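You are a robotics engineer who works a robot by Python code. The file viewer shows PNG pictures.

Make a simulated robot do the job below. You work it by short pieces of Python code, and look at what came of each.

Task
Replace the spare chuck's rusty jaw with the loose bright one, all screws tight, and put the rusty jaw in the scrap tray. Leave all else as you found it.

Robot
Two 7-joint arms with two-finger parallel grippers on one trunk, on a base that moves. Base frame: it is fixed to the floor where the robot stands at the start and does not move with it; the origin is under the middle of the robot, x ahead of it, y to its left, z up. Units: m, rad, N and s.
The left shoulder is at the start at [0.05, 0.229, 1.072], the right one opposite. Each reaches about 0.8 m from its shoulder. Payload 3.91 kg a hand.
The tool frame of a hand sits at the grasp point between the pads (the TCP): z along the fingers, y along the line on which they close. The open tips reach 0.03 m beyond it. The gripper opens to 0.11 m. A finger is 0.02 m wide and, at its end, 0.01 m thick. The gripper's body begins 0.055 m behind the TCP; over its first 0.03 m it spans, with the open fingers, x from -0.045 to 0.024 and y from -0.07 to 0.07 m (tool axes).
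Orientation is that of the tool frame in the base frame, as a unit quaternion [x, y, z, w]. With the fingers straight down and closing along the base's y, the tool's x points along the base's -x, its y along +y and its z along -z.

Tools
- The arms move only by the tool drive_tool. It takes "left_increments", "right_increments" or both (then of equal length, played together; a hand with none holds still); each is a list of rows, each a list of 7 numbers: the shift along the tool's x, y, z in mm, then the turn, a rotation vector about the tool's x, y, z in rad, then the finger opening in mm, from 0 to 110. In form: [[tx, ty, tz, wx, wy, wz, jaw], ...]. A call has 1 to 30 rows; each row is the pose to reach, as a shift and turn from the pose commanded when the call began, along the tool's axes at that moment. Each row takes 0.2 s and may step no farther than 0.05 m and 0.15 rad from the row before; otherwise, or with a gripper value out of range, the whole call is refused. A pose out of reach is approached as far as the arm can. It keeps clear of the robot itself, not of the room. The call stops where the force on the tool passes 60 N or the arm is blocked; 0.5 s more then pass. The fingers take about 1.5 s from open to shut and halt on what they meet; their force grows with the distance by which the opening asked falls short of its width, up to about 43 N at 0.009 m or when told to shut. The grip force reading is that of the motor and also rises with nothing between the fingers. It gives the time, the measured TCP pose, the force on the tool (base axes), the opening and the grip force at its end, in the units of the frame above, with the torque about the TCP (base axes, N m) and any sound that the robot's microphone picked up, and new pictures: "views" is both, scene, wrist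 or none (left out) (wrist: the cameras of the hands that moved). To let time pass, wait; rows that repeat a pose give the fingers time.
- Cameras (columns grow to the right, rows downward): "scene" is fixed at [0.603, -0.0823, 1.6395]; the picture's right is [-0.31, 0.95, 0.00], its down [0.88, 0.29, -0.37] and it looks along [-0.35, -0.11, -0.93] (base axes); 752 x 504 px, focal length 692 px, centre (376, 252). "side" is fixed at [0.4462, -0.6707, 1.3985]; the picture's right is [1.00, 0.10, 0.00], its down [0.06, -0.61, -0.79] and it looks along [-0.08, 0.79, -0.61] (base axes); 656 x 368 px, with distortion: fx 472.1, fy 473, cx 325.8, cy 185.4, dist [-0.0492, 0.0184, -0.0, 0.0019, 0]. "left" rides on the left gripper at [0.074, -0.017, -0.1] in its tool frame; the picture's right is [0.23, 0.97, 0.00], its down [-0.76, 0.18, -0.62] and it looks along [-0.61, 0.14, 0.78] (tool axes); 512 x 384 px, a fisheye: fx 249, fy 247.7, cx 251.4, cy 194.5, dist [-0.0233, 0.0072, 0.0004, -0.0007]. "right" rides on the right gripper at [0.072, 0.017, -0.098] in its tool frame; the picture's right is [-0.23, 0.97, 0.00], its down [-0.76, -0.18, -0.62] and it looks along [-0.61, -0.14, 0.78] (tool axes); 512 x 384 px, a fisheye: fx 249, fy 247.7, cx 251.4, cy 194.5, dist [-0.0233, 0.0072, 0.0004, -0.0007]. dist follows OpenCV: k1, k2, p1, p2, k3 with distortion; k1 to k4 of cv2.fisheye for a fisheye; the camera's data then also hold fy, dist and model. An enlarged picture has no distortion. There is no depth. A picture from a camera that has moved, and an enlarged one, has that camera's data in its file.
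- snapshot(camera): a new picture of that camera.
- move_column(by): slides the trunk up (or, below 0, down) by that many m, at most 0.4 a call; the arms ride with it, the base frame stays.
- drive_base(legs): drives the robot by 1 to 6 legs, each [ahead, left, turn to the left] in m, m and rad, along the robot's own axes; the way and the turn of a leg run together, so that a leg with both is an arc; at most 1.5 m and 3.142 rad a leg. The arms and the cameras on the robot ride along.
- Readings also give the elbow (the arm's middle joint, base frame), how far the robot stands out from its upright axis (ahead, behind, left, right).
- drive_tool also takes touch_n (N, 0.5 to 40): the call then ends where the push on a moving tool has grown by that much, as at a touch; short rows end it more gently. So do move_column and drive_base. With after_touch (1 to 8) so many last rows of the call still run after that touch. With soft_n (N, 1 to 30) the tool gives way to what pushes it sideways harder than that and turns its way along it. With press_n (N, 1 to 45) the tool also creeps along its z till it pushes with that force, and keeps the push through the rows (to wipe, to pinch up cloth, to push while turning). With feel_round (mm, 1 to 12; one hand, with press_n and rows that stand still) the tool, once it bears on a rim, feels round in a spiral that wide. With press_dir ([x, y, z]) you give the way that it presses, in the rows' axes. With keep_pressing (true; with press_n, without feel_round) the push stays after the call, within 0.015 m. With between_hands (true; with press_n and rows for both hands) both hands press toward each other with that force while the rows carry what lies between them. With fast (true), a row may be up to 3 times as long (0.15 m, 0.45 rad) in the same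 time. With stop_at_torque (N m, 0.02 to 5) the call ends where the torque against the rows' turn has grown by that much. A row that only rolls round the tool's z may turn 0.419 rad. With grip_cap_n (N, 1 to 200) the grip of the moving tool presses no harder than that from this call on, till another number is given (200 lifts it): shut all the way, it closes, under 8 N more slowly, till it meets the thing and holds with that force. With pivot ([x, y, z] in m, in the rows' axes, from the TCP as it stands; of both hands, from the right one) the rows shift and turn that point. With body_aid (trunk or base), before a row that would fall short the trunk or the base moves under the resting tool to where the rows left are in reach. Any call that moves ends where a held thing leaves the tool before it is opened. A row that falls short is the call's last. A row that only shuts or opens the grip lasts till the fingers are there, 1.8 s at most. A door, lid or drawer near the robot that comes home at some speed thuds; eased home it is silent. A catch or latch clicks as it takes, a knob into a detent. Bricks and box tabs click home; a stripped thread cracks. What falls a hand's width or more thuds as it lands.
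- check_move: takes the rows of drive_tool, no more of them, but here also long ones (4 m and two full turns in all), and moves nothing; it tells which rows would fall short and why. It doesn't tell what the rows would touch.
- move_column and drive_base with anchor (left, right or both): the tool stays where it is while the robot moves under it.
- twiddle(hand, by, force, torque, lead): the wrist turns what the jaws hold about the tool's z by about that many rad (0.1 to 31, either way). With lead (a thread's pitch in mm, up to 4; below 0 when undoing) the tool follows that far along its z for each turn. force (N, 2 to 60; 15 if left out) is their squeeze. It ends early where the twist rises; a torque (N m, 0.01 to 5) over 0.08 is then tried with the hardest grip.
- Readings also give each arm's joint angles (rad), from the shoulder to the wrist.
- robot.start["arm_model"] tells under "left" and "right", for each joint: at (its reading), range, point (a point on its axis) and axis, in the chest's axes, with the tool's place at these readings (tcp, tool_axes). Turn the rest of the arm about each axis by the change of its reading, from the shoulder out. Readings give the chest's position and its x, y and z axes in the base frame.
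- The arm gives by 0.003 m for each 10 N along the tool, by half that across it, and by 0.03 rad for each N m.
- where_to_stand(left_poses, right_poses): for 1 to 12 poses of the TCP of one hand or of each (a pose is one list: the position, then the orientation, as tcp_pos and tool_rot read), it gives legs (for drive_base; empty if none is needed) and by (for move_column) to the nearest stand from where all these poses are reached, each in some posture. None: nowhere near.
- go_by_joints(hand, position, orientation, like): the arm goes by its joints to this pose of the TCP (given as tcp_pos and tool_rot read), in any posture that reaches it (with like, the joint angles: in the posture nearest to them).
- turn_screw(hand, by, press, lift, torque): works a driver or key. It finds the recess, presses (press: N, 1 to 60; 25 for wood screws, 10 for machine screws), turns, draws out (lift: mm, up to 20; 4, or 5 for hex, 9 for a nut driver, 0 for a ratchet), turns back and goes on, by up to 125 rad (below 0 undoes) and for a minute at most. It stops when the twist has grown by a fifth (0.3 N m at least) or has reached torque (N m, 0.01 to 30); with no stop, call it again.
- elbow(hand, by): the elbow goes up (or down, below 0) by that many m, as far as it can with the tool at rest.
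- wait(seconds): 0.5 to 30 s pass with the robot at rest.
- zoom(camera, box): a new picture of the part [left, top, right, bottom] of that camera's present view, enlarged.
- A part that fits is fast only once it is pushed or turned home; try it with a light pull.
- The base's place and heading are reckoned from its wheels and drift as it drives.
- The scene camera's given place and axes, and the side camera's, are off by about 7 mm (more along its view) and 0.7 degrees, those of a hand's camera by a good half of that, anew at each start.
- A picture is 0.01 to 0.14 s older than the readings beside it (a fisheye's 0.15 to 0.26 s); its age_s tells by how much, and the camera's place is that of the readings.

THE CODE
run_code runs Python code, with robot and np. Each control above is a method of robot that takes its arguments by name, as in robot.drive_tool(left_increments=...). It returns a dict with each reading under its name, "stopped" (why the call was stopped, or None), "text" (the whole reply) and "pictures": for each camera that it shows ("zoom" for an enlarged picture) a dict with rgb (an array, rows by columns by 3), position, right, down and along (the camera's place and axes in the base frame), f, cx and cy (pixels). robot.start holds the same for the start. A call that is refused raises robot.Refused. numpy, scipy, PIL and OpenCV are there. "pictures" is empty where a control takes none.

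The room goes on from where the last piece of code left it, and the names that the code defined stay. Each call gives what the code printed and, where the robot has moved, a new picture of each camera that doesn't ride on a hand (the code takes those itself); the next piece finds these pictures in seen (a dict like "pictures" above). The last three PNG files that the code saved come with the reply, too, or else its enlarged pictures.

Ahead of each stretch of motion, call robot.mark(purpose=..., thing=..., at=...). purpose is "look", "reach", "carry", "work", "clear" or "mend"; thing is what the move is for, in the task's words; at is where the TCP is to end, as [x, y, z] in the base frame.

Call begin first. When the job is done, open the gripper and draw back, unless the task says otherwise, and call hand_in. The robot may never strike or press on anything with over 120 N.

Request:
begin()

```text
The code runs in /workdir/runs/start0.
clock: 0.0
left_tcp_pos: [0.4463, 0.01, 1.1614]
left_tool_rot: [-0.001, 1.0, -0.001, 0.0]
left_ft_force: [0.0, -0.5, 0.2]
left_ft_torque: [0.0, 0.01, -0.02]
left_grip_width: 0.1097
left_finger_force: 0.1
left_joint angles: [2.068, 0.134, -1.372, 1.162, -1.19, 1.986, -1.979]
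left_elbow: [0.3181, 0.2524, 1.2248]
right_tcp_pos: [0.3031, -0.2841, 1.1078]
right_tool_rot: [0.001, 1.0, 0.0, 0.0]
right_ft_force: [1.0, -0.2, 0.4]
right_ft_torque: [-0.03, 0.02, -0.01]
right_grip_width: 0.1099
right_finger_force: 0.0
right_joint angles: [-0.091, 2.149, 0.651, 2.077, -0.808, 1.686, -2.365]
right_elbow: [0.0811, -0.4833, 1.2479]
trunk travel left (down, up): [-0.292, 0.211]
robot x, y, heading: [-0.0014, -0.0006, -0.001]
stands out: [0.491, 0.295, 0.319, 0.556]
chest position: [-0.0005, 0.0006, 1.0721]
chest axes: [[1.0, 0.0, 0.0], [0.0, 1.0, 0.0], [0.0, 0.0, 1.0]]
at 0 s; pictures: scene, side
```

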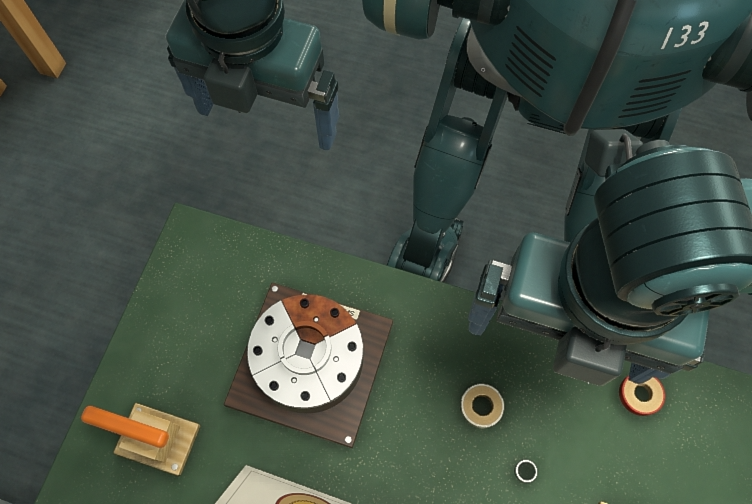

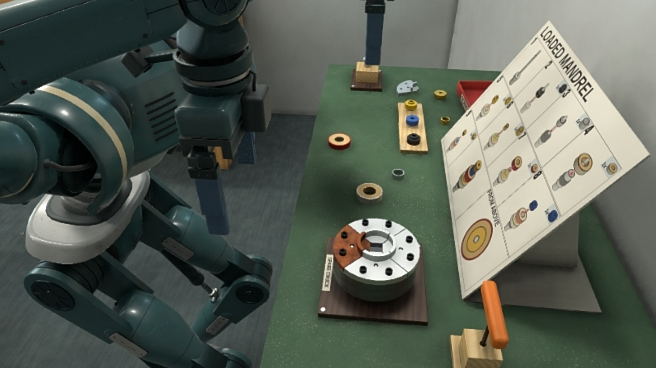

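```python
from PIL import Image
import cv2, json
def save(p,name,scale=1):
    im=Image.fromarray(p['rgb'])
    if scale!=1: im=im.resize((int(im.width*scale),int(im.height*scale)),Image.LANCZOS)
    im.save(name)
print(robot.start.keys())
print(robot.start['arm_model'])
z=robot.zoom(camera='scene',box=[210,270,410,460]); 
print(z['text'])
print({k:v for k,v in z['pictures']['zoom'].items() if k!='rgb'}, z['pictures']['zoom']['rgb'].shape)
save(z['pictures']['zoom'],'a.png')
l=robot.snapshot(camera='left'); r=robot.snapshot(camera='right')
save(l['pictures']['left'],'b.png',2);save(r['pictures']['right'],'c.png',2)
print({k:v for k,v in l['pictures']['left'].items() if k!='rgb'})
```

```text
dict_keys(['stopped', 'text', 'clock', 'left_tcp_pos', 'left_tool_rot', 'left_ft_force', 'left_ft_torque', 'left_grip_width', 'left_finger_force', 'left_joint angles', 'left_elbow', 'right_tcp_pos', 'right_tool_rot', 'right_ft_force', 'right_ft_torque', 'right_grip_width', 'right_finger_force', 'right_joint angles', 'right_elbow', 'trunk travel left (down, up)', 'robot x, y, heading', 'stands out', 'chest position', 'chest axes', 'pictures', 'arm_model'])
{'left': {'at': [2.06822, 0.13439, -1.37253, 1.16291, -1.18962, 1.98601, -1.9799], 'range': [[-1.15192, 2.96706], [-0.40143, 2.56563], [-2.56563, 2.56563], [0.03491, 2.51327], [-2.86234, 2.86234], [-2.00713, 2.00713], [-3.00197, 3.00197]], 'point': [[0.05, 0.1646, 0.0], [0.05, 0.229, 0.0], [0.131, 0.2415, 0.044], [0.3204, 0.2511, 0.1513], [0.3713, 0.1808, 0.1969], [0.4458, 0.0096, 0.2793], [0.4458, 0.0096, 0.2243]], 'axis': [[0.0, -1.0, 0.0], [-0.4771, 0.0, 0.8788], [-0.8709, -0.134, -0.4728], [0.491, -0.1951, -0.849], [-0.3652, 0.8388, -0.4039], [0.9168, 0.3993, 0.0003], [-0.0005, 0.0004, 1.0]], 'slides': [False, False, False, False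, False, False, False], 'tcp': [0.4459, 0.0096, 0.0893], 'tool_axes': [[-1.0, -0.0016, -0.0005], [-0.0016, 1.0, -0.0004], [0.0005, -0.0004, -1.0]]}, 'right': {'at': [-0.08988, 2.14867, 0.65083, 2.07712, -0.80826, 1.68581, -2.36457], 'range': [[-1.15192, 2.96706], [-0.40143, 2.56563], [-2.56563, 2.56563], [0.03491, 2.51327], [-2.86234, 2.86234], [-2.00713, 2.00713], [-3.00197, 3.00197]], 'point': [[0.05, -0.1646, 0.0], [0.05, -0.229, 0.0], [0.0546, -0.3069, 0.0506], [0.082, -0.4821, 0.1773], [0.159, -0.4267, 0.2022], [0.3036, -0.2848, 0.2258], [0.3037, -0.2848, 0.1708]], 'axis': [[0.0, -1.0, 0.0], [-0.996, 0.0, 0.0898], [0.049, -0.8377, 0.544], [-0.5436, 0.4345, 0.7181], [0.709, 0.6956, 0.1158], [-0.7003, 0.7138, -0.0001], [0.0009, 0.0007, -1.0]], 'slides': [False, False, False, False, False, False, False], 'tcp': [0.3038, -0.2847, 0.0358], 'tool_axes': [[-1.0, 0.0012, -0.0009], [0.0012, 1.0, 0.0007], [0.0009, 0.0007, -1.0]]}}
2.65 times; it has an f, cx and cy of its own
{'position': array([ 0.603 , -0.0823,  1.6395]), 'right': array([-0.3111,  0.9504,  0.    ]), 'down': array([ 0.8848,  0.2896, -0.3651]), 'along': array([-0.347 , -0.1136, -0.931 ]), 'f': 1836.6, 'cx': 551.1, 'cy': -47.7, 'age_s': 0.026} (504, 752, 3)
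{'position': array([ 0.3735, -0.0081,  1.262 ]), 'right': array([-2.291e-01,  9.734e-01, -6.000e-04]), 'down': array([0.7609, 0.1795, 0.6235]), 'along': array([ 0.607 ,  0.1423, -0.7818]), 'f': 249.0, 'cx': 251.4, 'cy': 194.5, 'fy': 247.7, 'dist': array([-0.0233,  0.0072,  0.0004, -0.0007]), 'model': 'fisheye', 'age_s': 0.184}
at 0 s; pictures: a.png, b.png, c.png
```

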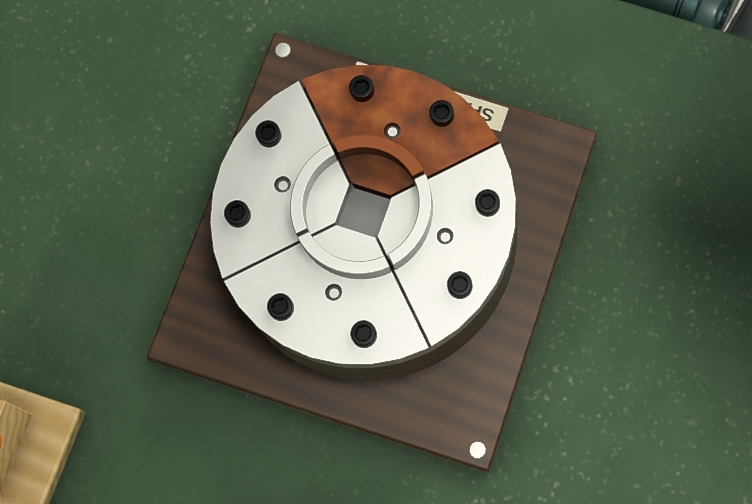

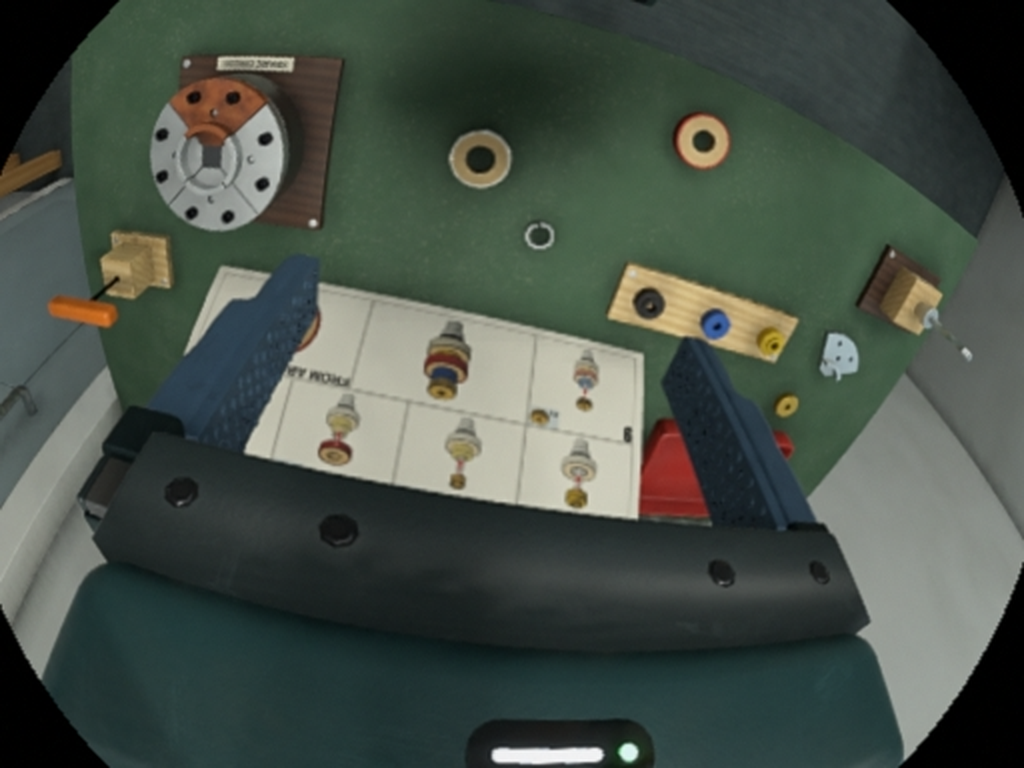

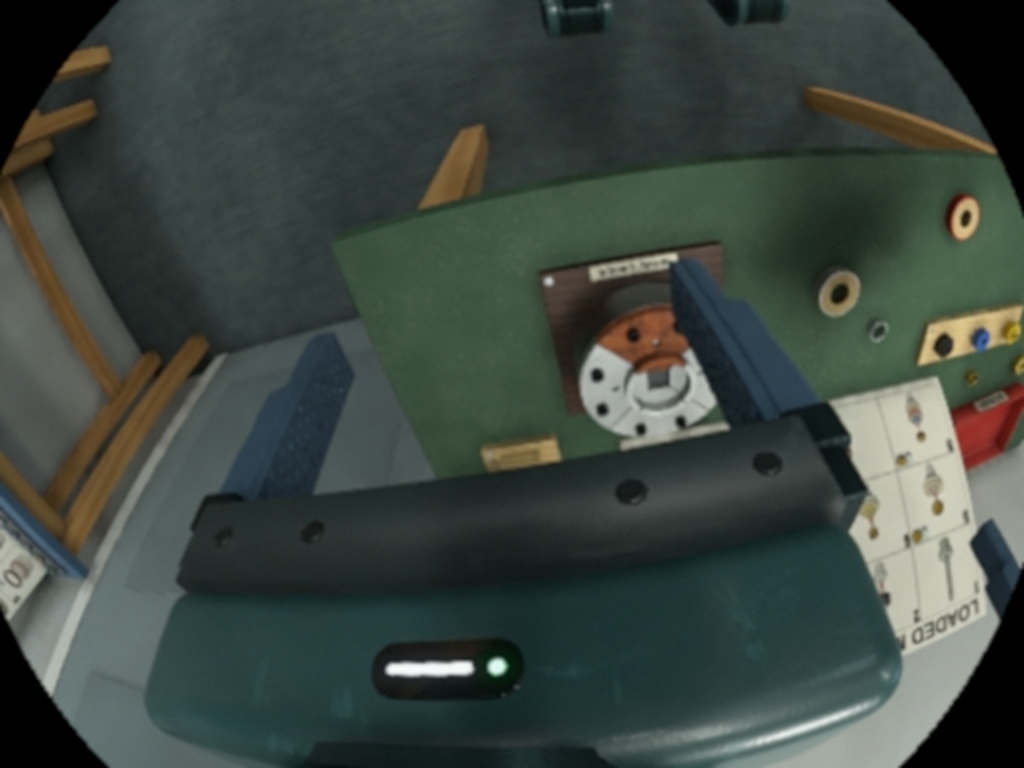

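```python
P0={'scene':robot.start['pictures']['scene'],'side':robot.start['pictures']['side'],'left':l['pictures']['left'],'right':r['pictures']['right']}
def zoom(cam,box,name=None,scale=1):
    z=robot.zoom(camera=cam,box=box)['pictures']['zoom']
    if name: save(z,name,scale)
    return z
Z={}
Z['side_chuck']=zoom('side',[310,205,445,305],'a.png',2)
Z['side_jaw']=zoom('side',[370,65,490,125],'b.png',2)
Z['left_jaw']=zoom('left',[380,145,460,205],'c.png',2)
for k in Z: print(k,{a:b for a,b in Z[k].items() if a!='rgb'},Z[k]['rgb'].shape)
```

```text
side_chuck {'position': array([ 0.4462, -0.6707,  1.3985]), 'right': array([0.9951, 0.0984, 0.    ]), 'down': array([ 0.0603, -0.6092, -0.7907]), 'along': array([-0.0778,  0.7868, -0.6122]), 'f': 1754.5, 'cx': 135.0, 'cy': -72.9, 'age_s': 0.036} (373, 656, 3)
side_jaw {'position': array([ 0.4462, -0.6707,  1.3985]), 'right': array([0.9951, 0.0984, 0.    ]), 'down': array([ 0.0603, -0.6092, -0.7907]), 'along': array([-0.0778,  0.7868, -0.6122]), 'f': 2558.9, 'cx': -239.7, 'cy': 677.8, 'age_s': 0.036} (373, 656, 3)
left_jaw {'position': array([ 0.3735, -0.0081,  1.262 ]), 'right': array([-2.291e-01,  9.734e-01, -6.000e-04]), 'down': array([0.7609, 0.1795, 0.6235]), 'along': array([ 0.607 ,  0.1423, -0.7818]), 'f': 870.5, 'cx': -498.3, 'cy': 351.5, 'age_s': 0.184} (512, 512, 3)
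at 0 s; pictures: a.png, b.png, c.png
```

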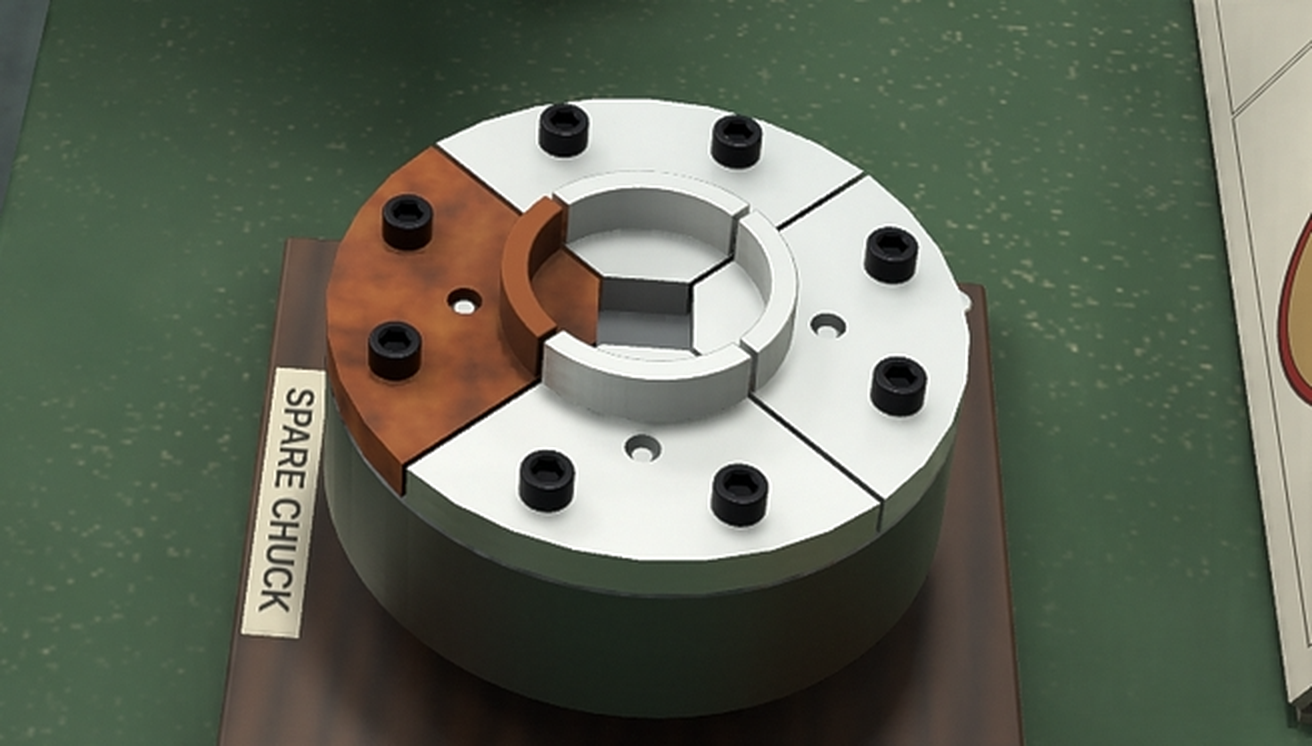

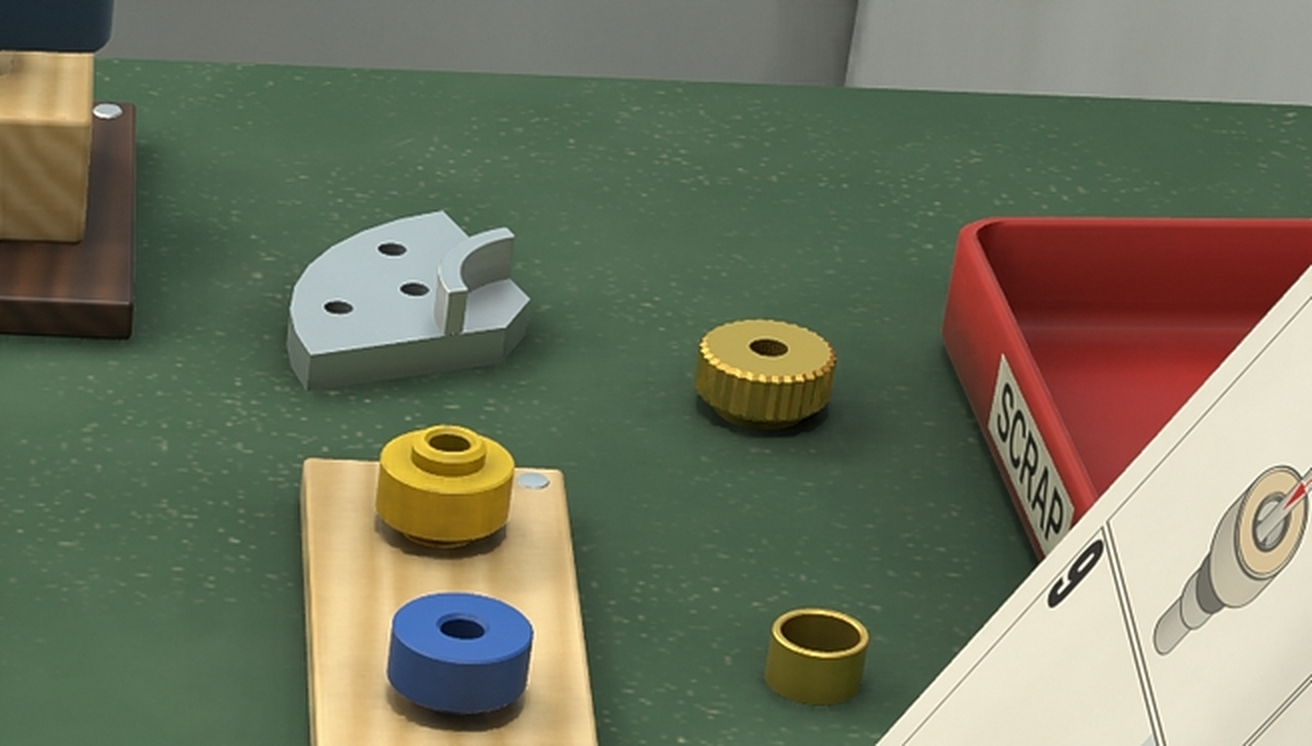

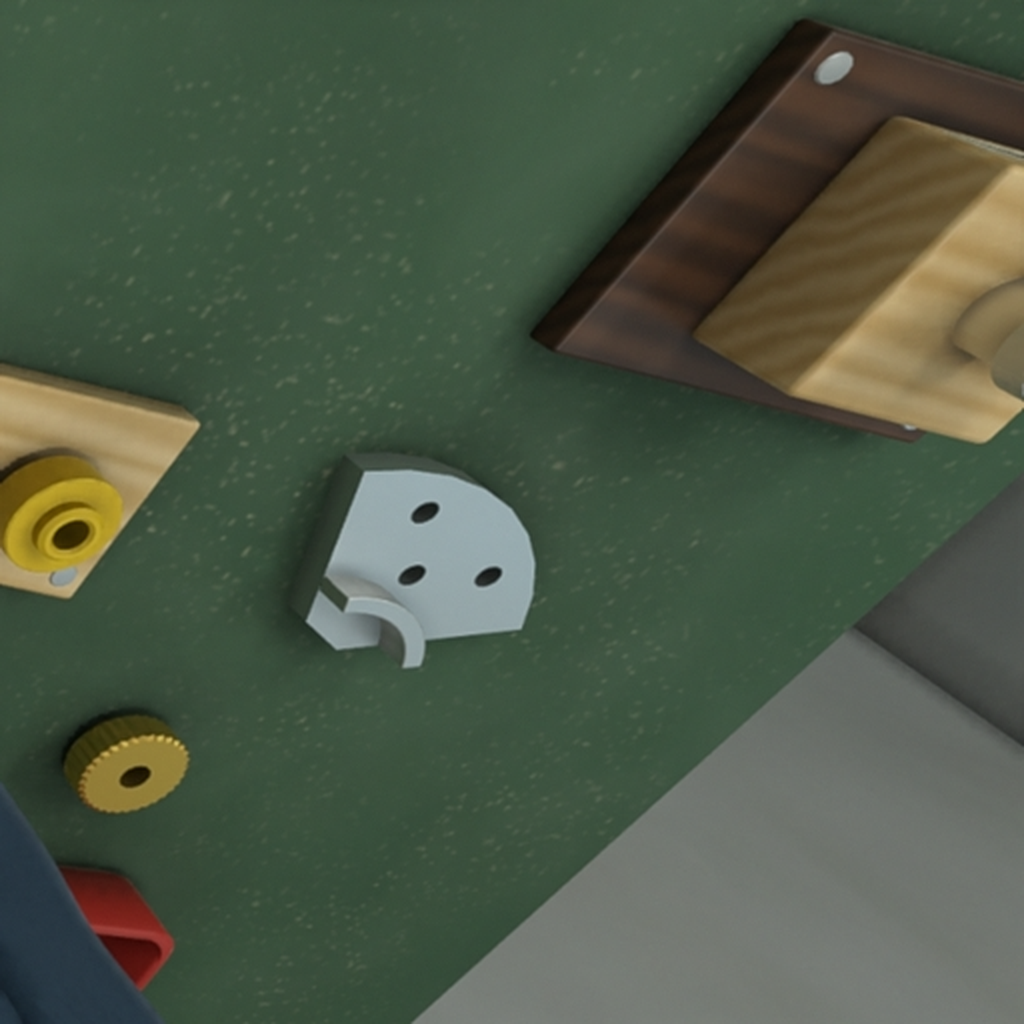

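```python
Z['scene_key']=zoom('scene',[70,385,210,485],'a.png',2)
Z['side_key']=zoom('side',[420,275,540,368],'b.png',2)
Z['left_key']=zoom('left',[15,105,95,175],'c.png',2)
```

```text
at 0 s; pictures: a.png, b.png, c.png
```

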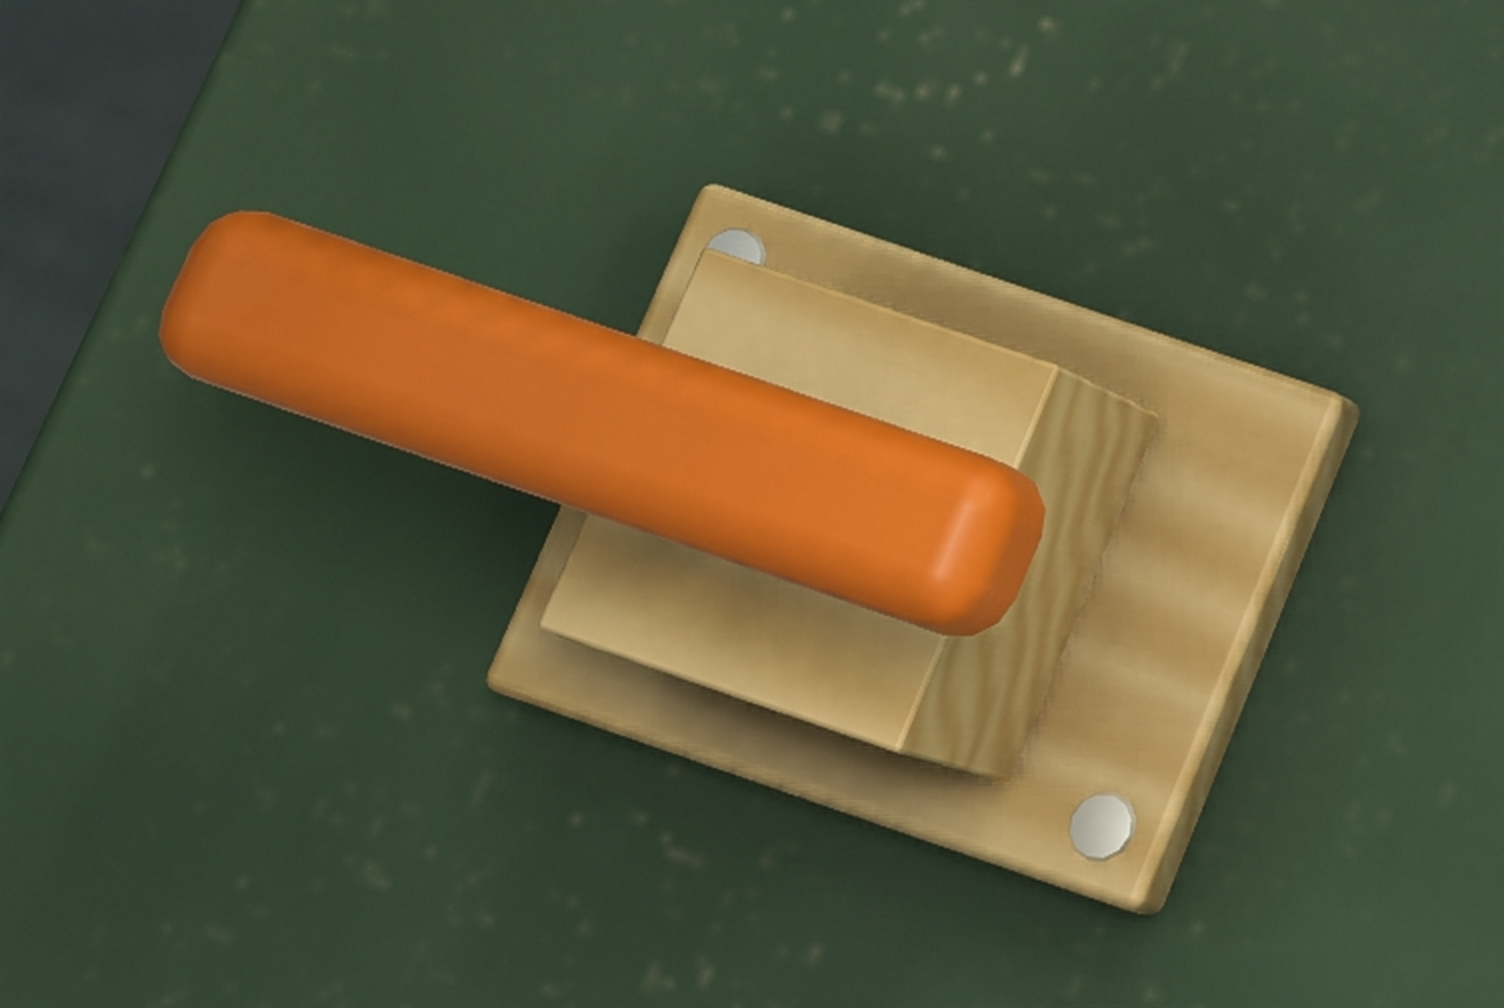

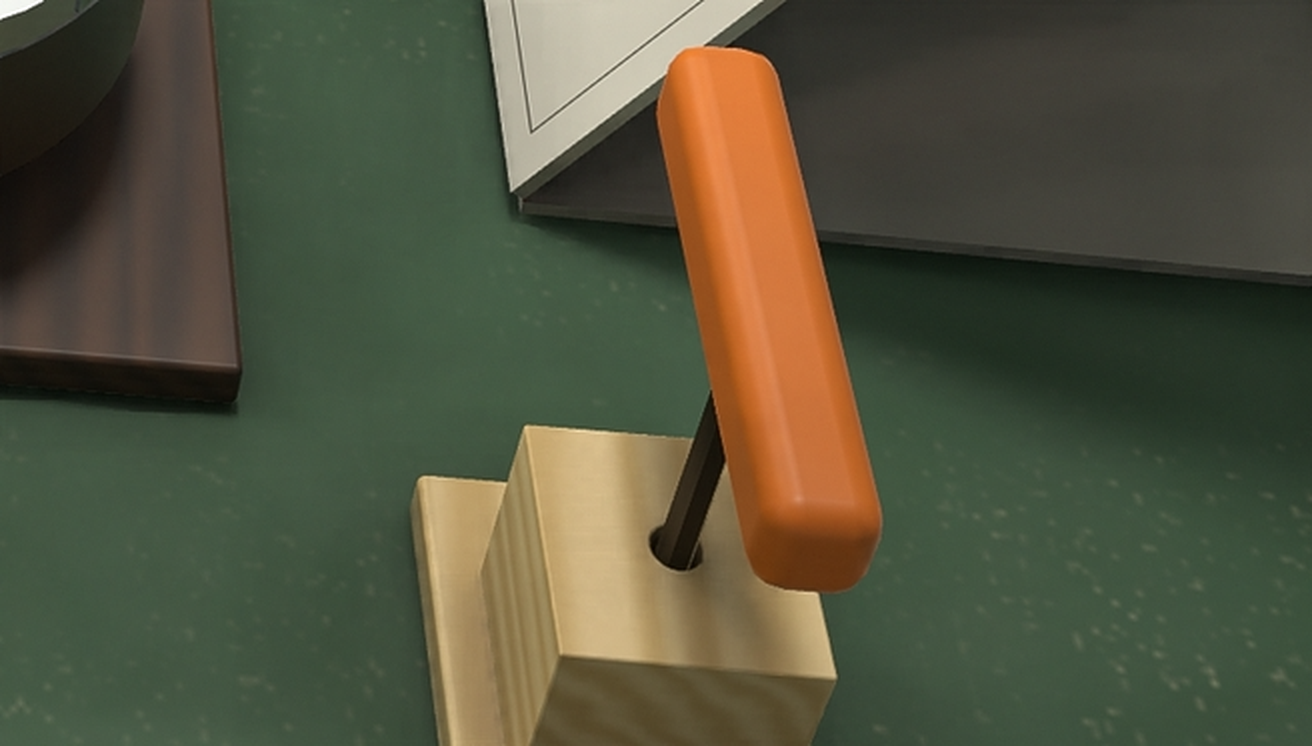

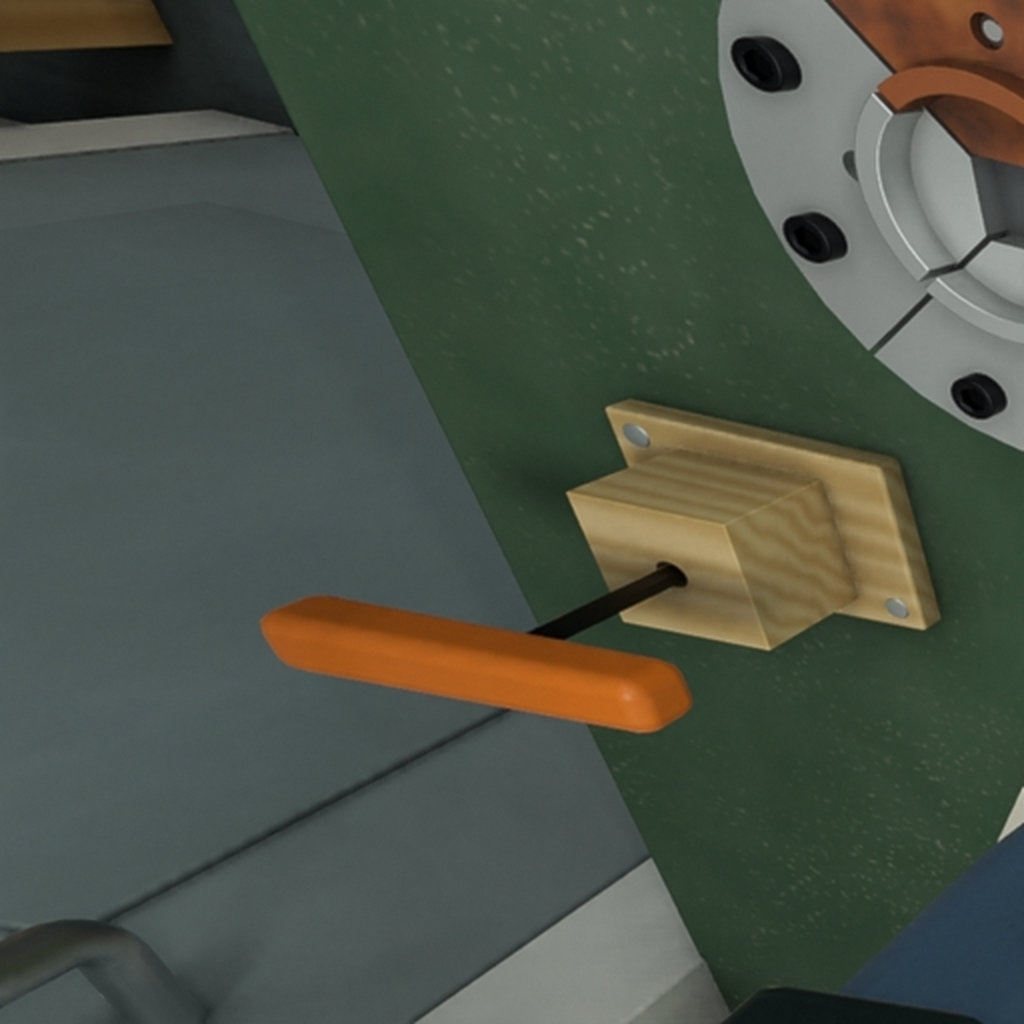

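```python
Z['scene_chuck']=zoom('scene',[240,285,370,415],'a.png',2)
Z['left_chuck']=zoom('left',[68,22,175,122],'b.png',2)
Z['right_chuck']=zoom('right',[265,115,370,225],'c.png',2)
```

```text
at 0 s; pictures: a.png, b.png, c.png
```

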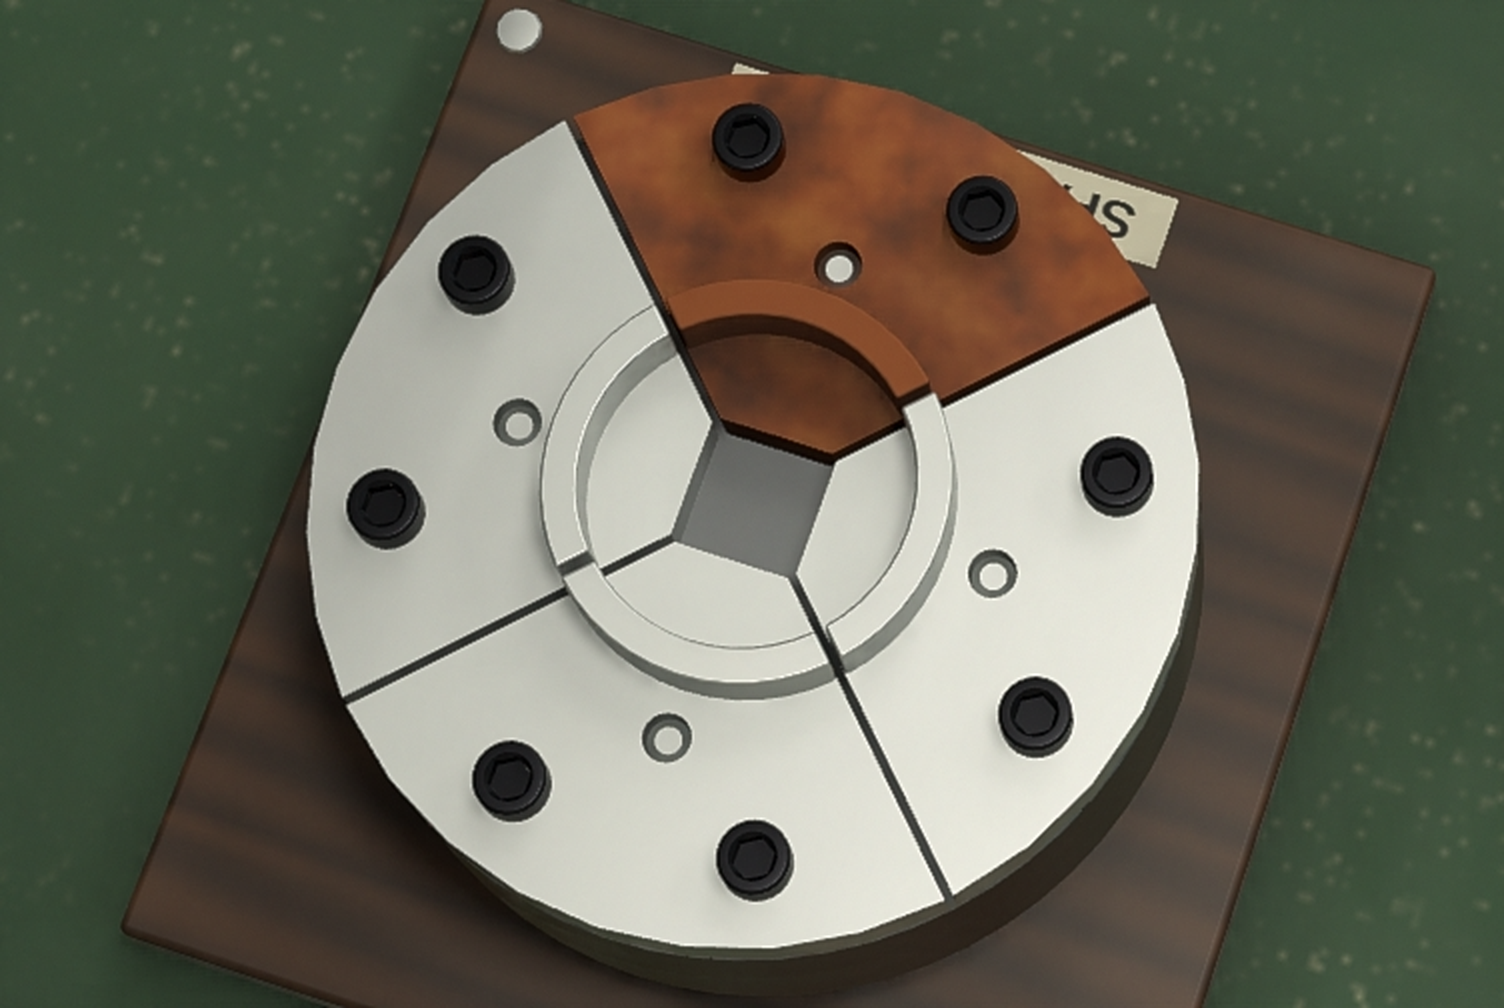

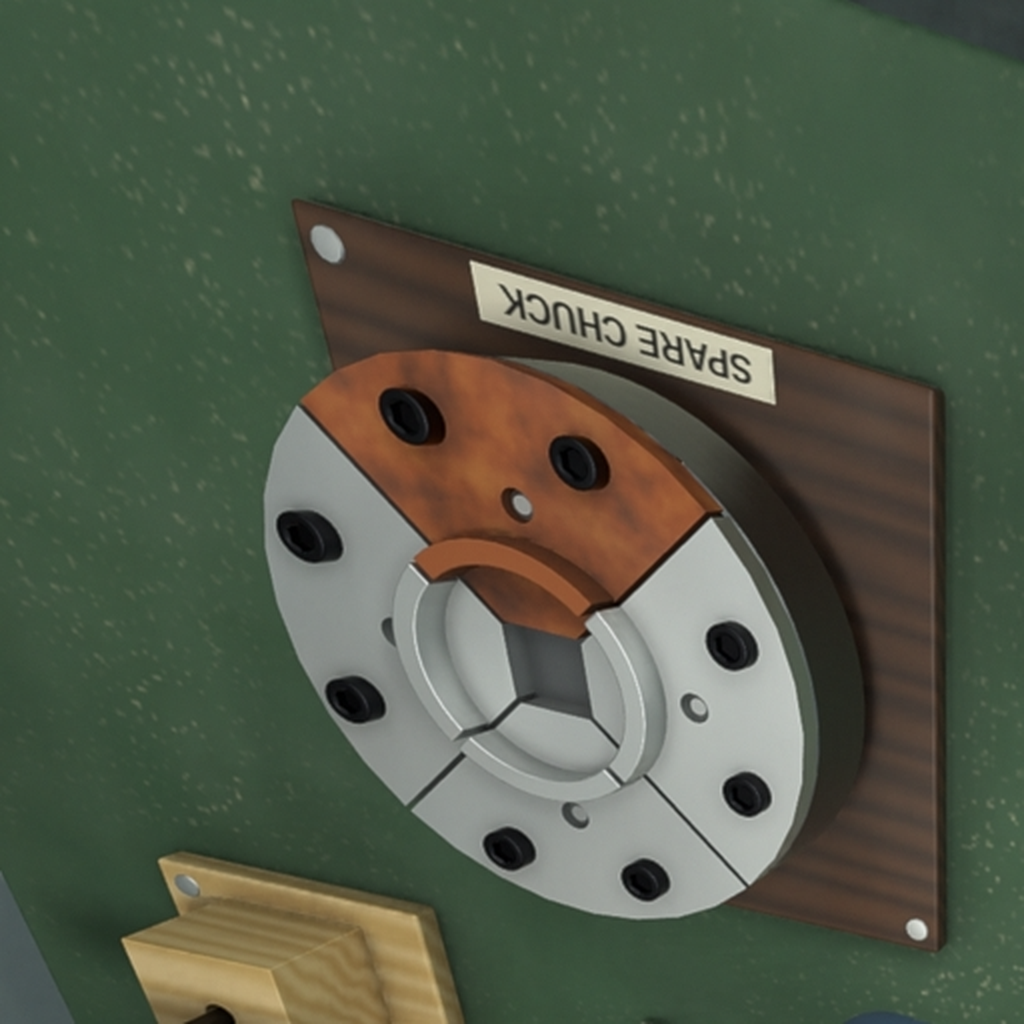

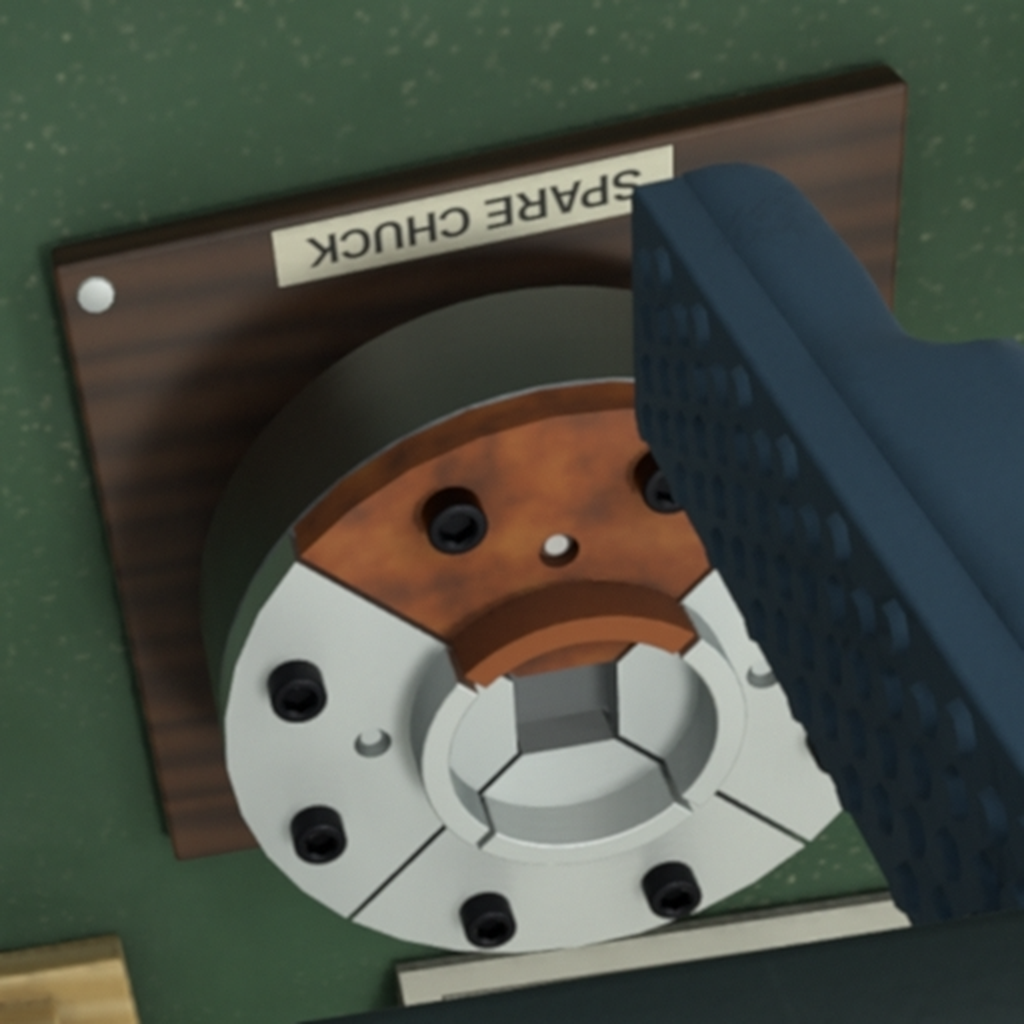

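```python
from scipy.spatial.transform import Rotation as Rot
from scipy.optimize import least_squares
np.set_printoptions(precision=4,suppress=True,linewidth=150)
OBS=[]  # (cam, pic, name, u, v, sigma)
def camR(p):
    M=np.array([p['right'],p['down'],p['along']]).T
    U,S,Vt=np.linalg.svd(M); return U@Vt
def add(key,pts,s=2,sig=1.0):
    cam=key.split('_')[0]
    for n,(u,v) in pts.items(): OBS.append((cam,key,n,u/s,v/s,sig))
add('scene_chuck',dict(A=(747,137),B=(982,210),C=(1117,472),D=(1035,712),E=(753,857),F=(509,777),G=(382,504),H=(474,270),pr=(838,264),py=(992,573),px=(666,738),pmy=(517,422),bs0=(519,30),gmm=(570,121),gmp=(1153,301),gpp=(949,898),gpm=(345,701)))
add('side_chuck',dict(A=(394,340),B=(407,211),C=(563,119),D=(737,131),E=(892,244),F=(899,375),G=(740,484),H=(546,470),pr=(464,301),px=(828,326),pmy=(642,448),gmm=(406,467),gmp=(436,145),gpp=(865,174),gpm=(883,502)))
add('left_chuck',dict(A=(404,415),B=(574,463),C=(729,647),D=(745,796),E=(643,881),F=(505,850),G=(349,699),H=(302,535),pr=(517,504),py=(694,708),px=(575,814),gmm=(301,404),gmp=(711,516),gpp=(747,886),gpm=(410,808),bs0=(327,244)))
add('right_chuck',dict(A=(457,527),H=(297,697),G=(319,841),F=(489,927),E=(674,897),pr=(559,549),pmy=(372,743),gmm=(299,561),gpm=(351,917),gpp=(809,841),bs0=(95,295)))
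add('scene_key',dict(kmm=(706,249),kmp=(1058,367),kpp=(901,750),kpm=(541,626),ks1=(1101,826),ks0=(736,256)))
add('side_key',dict(kmp=(526,426),kmm=(561,656),kpm=(836,678),kh=(676,547)))
add('left_key',dict(kmm=(567,492),kmp=(725,526),kpp=(770,650),kpm=(624,622),kh=(671,574),ks0=(636,435),ks1=(896,607)))
add('side_jaw',dict(h1=(338,307),h2=(392,249),hp=(414,289),knob=(768,347),yel=(449,441),bds=(533,481)))
add('left_jaw',dict(h1=(425,512),h2=(488,576),hp=(412,574),knob=(135,776),yel=(71,535),bds=(63,577)))
CAMS=['scene','side','left','right']
CAL={c:np.zeros(6) for c in CAMS}
def campose(cam,p,cal=None):
    c=(cal or CAL)[cam]; R=camR(p)
    return np.array(p['position'])+R@c[:3], R@Rot.from_rotvec(c[3:]).as_matrix()
def proj(key,X,cal=None,s=1):
    p=Z[key]; o,R=campose(key.split('_')[0],p,cal)
    q=(np.asarray(X)-o)@R
    return s*np.stack([p['cx']+p['f']*q[...,0]/q[...,2],p['cy']+p['f']*q[...,1]/q[...,2]],-1)
def ray(key,u,v,s=2):
    p=Z[key]; o,R=campose(key.split('_')[0],p)
    d=R@np.array([(u/s-p['cx'])/p['f'],(v/s-p['cy'])/p['f'],1]); return o,d/np.linalg.norm(d)
def onz(key,u,v,z,s=2):
    o,d=ray(key,u,v,s); return o+d*(z-o[2])/d[2]
def tri(lst,s=2):
    A=np.zeros((3,3));b=np.zeros(3);rs=[]
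    for k,u,v in lst:
        o,d=ray(k,u,v,s);M=np.eye(3)-np.outer(d,d);A+=M;b+=M@o;rs.append((o,M))
    X=np.linalg.solve(A,b); return X,[round(1000*np.linalg.norm(M@(X-o)),2) for o,M in rs]
PT={}; KNOWN={}; EXTRA=[]
def solve(verbose=True):
    global CAL
    names=sorted({o[2] for o in OBS if sum(1 for q in OBS if q[2]==o[2])>1 or o[2] in KNOWN})
    for n in names:
        if n not in PT: PT[n]=np.array(KNOWN[n][0]) if n in KNOWN else tri([(o[1],o[3],o[4]) for o in OBS if o[2]==n],1)[0]
    obs=[o for o in OBS if o[2] in names]
    keys=sorted({o[1] for o in obs})
    grp={k:([names.index(o[2]) for o in obs if o[1]==k],np.array([[o[3],o[4]] for o in obs if o[1]==k]),np.array([o[5] for o in obs if o[1]==k])) for k in keys}
    sg={'scene':[.005,.005,.008,.009,.009,.009],'side':[.005,.005,.008,.009,.009,.009],'left':[.003,.003,.004,.005,.005,.005],'right':[.003,.003,.004,.005,.005,.005]}
    def f(x):
        cal={c:x[6*i:6*i+6] for i,c in enumerate(CAMS)}; X=x[24:].reshape(-1,3); r=[]
        for k,(ix,uv,s) in grp.items(): r.append(((proj(k,X[ix],cal)-uv)/s[:,None]).ravel())
        for c in CAMS: r.append(cal[c]/sg[c])
        P=dict(zip(names,X))
        for n,(v,s) in KNOWN.items():
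            if n in P: r.append((P[n]-v)/s)
        for e in EXTRA: r.append(np.atleast_1d(e(P)))
        return np.concatenate(r)
    x0=np.concatenate([CAL[c] for c in CAMS]+[PT[n] for n in names])
    res=least_squares(f,x0,x_scale=0.001,loss='soft_l1',f_scale=2)
    x=res.x; CAL={c:x[6*i:6*i+6] for i,c in enumerate(CAMS)}
    cov=np.linalg.inv(res.jac.T@res.jac); sd=np.sqrt(np.diag(cov))
    for i,n in enumerate(names): PT[n]=x[24+3*i:27+3*i]
    for c in CAMS: print(c,CAL[c])
    for k,(ix,uv,s) in grp.items(): print(k,'rms px',np.sqrt(np.mean((proj(k,x[24:].reshape(-1,3)[ix])-uv)**2)).round(2),end='; ')
    print()
    if verbose:
        for i,n in enumerate(names):
            if verbose is True or n in verbose: print(n,PT[n],(sd[24+3*i:27+3*i]*1000).round(1))
def level(ns,s=0.0002):
    return lambda P:(np.array([P[n][2] for n in ns])-np.mean([P[n][2] for n in ns]))/s
EXTRA+= [level(list('ABCDEFGH')),level(['pr','py','px','pmy','gmm','gmp','gpp','gpm']),level(['kmm','kmp','kpp','kpm','kh']),level(['h1','h2','hp'])]
solve()
```

```text
scene [ 0.001   0.0021  0.0006 -0.0054  0.0009  0.0069]
side [-0.0009  0.0001 -0.0024 -0.004  -0.0003 -0.0002]
left [-0.0015 -0.0011  0.0064  0.0035  0.0047 -0.0038]
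right [ 0.0006  0.0007 -0.0091 -0.0029 -0.0016  0.0013]
left_chuck rms px 0.33; left_jaw rms px 0.16; left_key rms px 0.35; right_chuck rms px 0.48; scene_chuck rms px 0.28; scene_key rms px 0.16; side_chuck rms px 0.38; side_jaw rms px 0.13; side_key rms px 0.28; 
A [ 0.4235 -0.2199  0.9331] [2.7 2.2 4.1]
B [ 0.4236 -0.1857  0.9331] [2.7 2.2 4.1]
C [ 0.4525 -0.1567  0.9331] [2.8 2.2 4.1]
D [ 0.4864 -0.1567  0.9331] [2.9 2.2 4.1]
E [ 0.5154 -0.1857  0.9331] [3.  2.2 4.1]
F [ 0.5153 -0.2198  0.9331] [3.  2.2 4.1]
G [ 0.4864 -0.2488  0.9331] [2.9 2.3 4.1]
H [ 0.4524 -0.2488  0.9331] [2.8 2.3 4.1]
bds [0.5654 0.3287 0.8702] [4.2 6.5 5.9]
bs0 [ 0.4019 -0.2707  0.8694] [2.7 2.4 4.7]
gmm [ 0.4276 -0.2451  0.9277] [2.7 2.2 4.2]
gmp [ 0.4274 -0.1602  0.9277] [2.7 2.2 4.2]
gpm [ 0.512  -0.2451  0.9277] [3.  2.3 4.2]
gpp [ 0.5119 -0.1603  0.9277] [3.  2.2 4.2]
h1 [0.5258 0.4091 0.8694] [4.2 8.3 6.7]
h2 [0.5391 0.4402 0.8694] [4.4 8.8 6.7]
hp [0.5433 0.42   0.8694] [4.4 8.5 6.7]
kh [ 0.5993 -0.3327  0.9087] [3.6 2.7 4.3]
kmm [ 0.5797 -0.3525  0.9086] [3.4 2.8 4.3]
kmp [ 0.5797 -0.3129  0.9086] [3.4 2.6 4.3]
knob [0.6196 0.3863 0.8755] [4.8 7.3 6.1]
kpm [ 0.6192 -0.3523  0.9086] [3.7 2.8 4.3]
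kpp [ 0.6191 -0.3127  0.9086] [3.7 2.6 4.3]
ks0 [ 0.5782 -0.3636  0.8692] [3.5 2.9 4.8]
ks1 [ 0.6206 -0.3022  0.8684] [3.7 2.7 4.8]
pmy [ 0.4695 -0.2368  0.9277] [2.8 2.2 4.2]
pr [ 0.4355 -0.2029  0.9277] [2.7 2.2 4.2]
px [ 0.5035 -0.2029  0.9277] [3.  2.2 4.2]
py [ 0.4695 -0.169   0.9277] [2.8 2.2 4.2]
yel [0.544  0.3051 0.8909] [4.  6.1 5.7]
at 0 s; pictures: none, as the robot has not moved
```

```python
Z['side_all']=zoom('side',[0,0,656,368],'a.png',2)
Z['right_tray']=zoom('right',[440,150,512,260],'b.png',2)
Z['left_tray']=zoom('left',[300,165,420,275],'c.png',2)
print('ring corners',tri([('scene_chuck',668,297),('side_chuck',540,339),('left_chuck',415,560),('right_chuck',462,682)]),tri([('scene_chuck',684,328),('side_chuck',557,328),('left_chuck',433,580)]))
print(tri([('scene_chuck',929,386),('side_chuck',548,196),('left_chuck',596,604),('right_chuck',698,638)]),tri([('scene_chuck',898,400),('side_chuck',563,207),('left_chuck',582,618)]))
print('jaw bottom corner',tri([('side_jaw',309,389),('left_jaw',345,457)]),'top',tri([('side_jaw',310,354),('left_jaw',364,470)]))
print('other', tri([('side_jaw',444,211),('left_jaw',521,629)]),tri([('side_jaw',504,328),('left_jaw',306,622)]),tri([('side_jaw',530,298),('left_jaw',336,649)]))
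print('ring',tri([('side_jaw',449,293),('left_jaw',349,599)]),tri([('side_jaw',514,235),('left_jaw',403,667)]))
Z['scene_all']=P0['scene']
print('table corner',onz('scene_all',176,204,0.861,1),onz('scene_all',752,374,0.861,1),onz('scene_all',38,500,0.861,1))
```

```text
ring corners (array([ 0.45  , -0.2217,  0.9386]), [np.float64(0.84), np.float64(0.41), np.float64(0.33), np.float64(0.81)]) (array([ 0.453 , -0.2182,  0.9382]), [np.float64(0.61), np.float64(0.33), np.float64(0.46)])
(array([ 0.4501, -0.1837,  0.9382]), [np.float64(0.17), np.float64(0.28), np.float64(0.66), np.float64(0.71)]) (array([ 0.4532, -0.187 ,  0.9383]), [np.float64(0.15), np.float64(0.12), np.float64(0.14)])
jaw bottom corner (array([0.5197, 0.3864, 0.8602]), [np.float64(0.18), np.float64(0.18)]) top (array([0.5188, 0.3847, 0.8695]), [np.float64(0.1), np.float64(0.1)])
other (array([0.5521, 0.4628, 0.869 ]), [np.float64(0.04), np.float64(0.04)]) (array([0.5633, 0.403 , 0.8693]), [np.float64(0.35), np.float64(0.35)]) (array([0.5695, 0.4173, 0.8697]), [np.float64(0.07), np.float64(0.07)])
ring (array([0.5494, 0.3982, 0.8795]), [np.float64(0.17), np.float64(0.17)]) (array([0.5652, 0.4276, 0.8802]), [np.float64(0.05), np.float64(0.05)])
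table corner [ 0.3337 -0.4285  0.861 ] [0.3306 0.2745 0.861 ] [ 0.6956 -0.4284  0.861 ]
at 0 s; pictures: a.png, b.png, c.png
```

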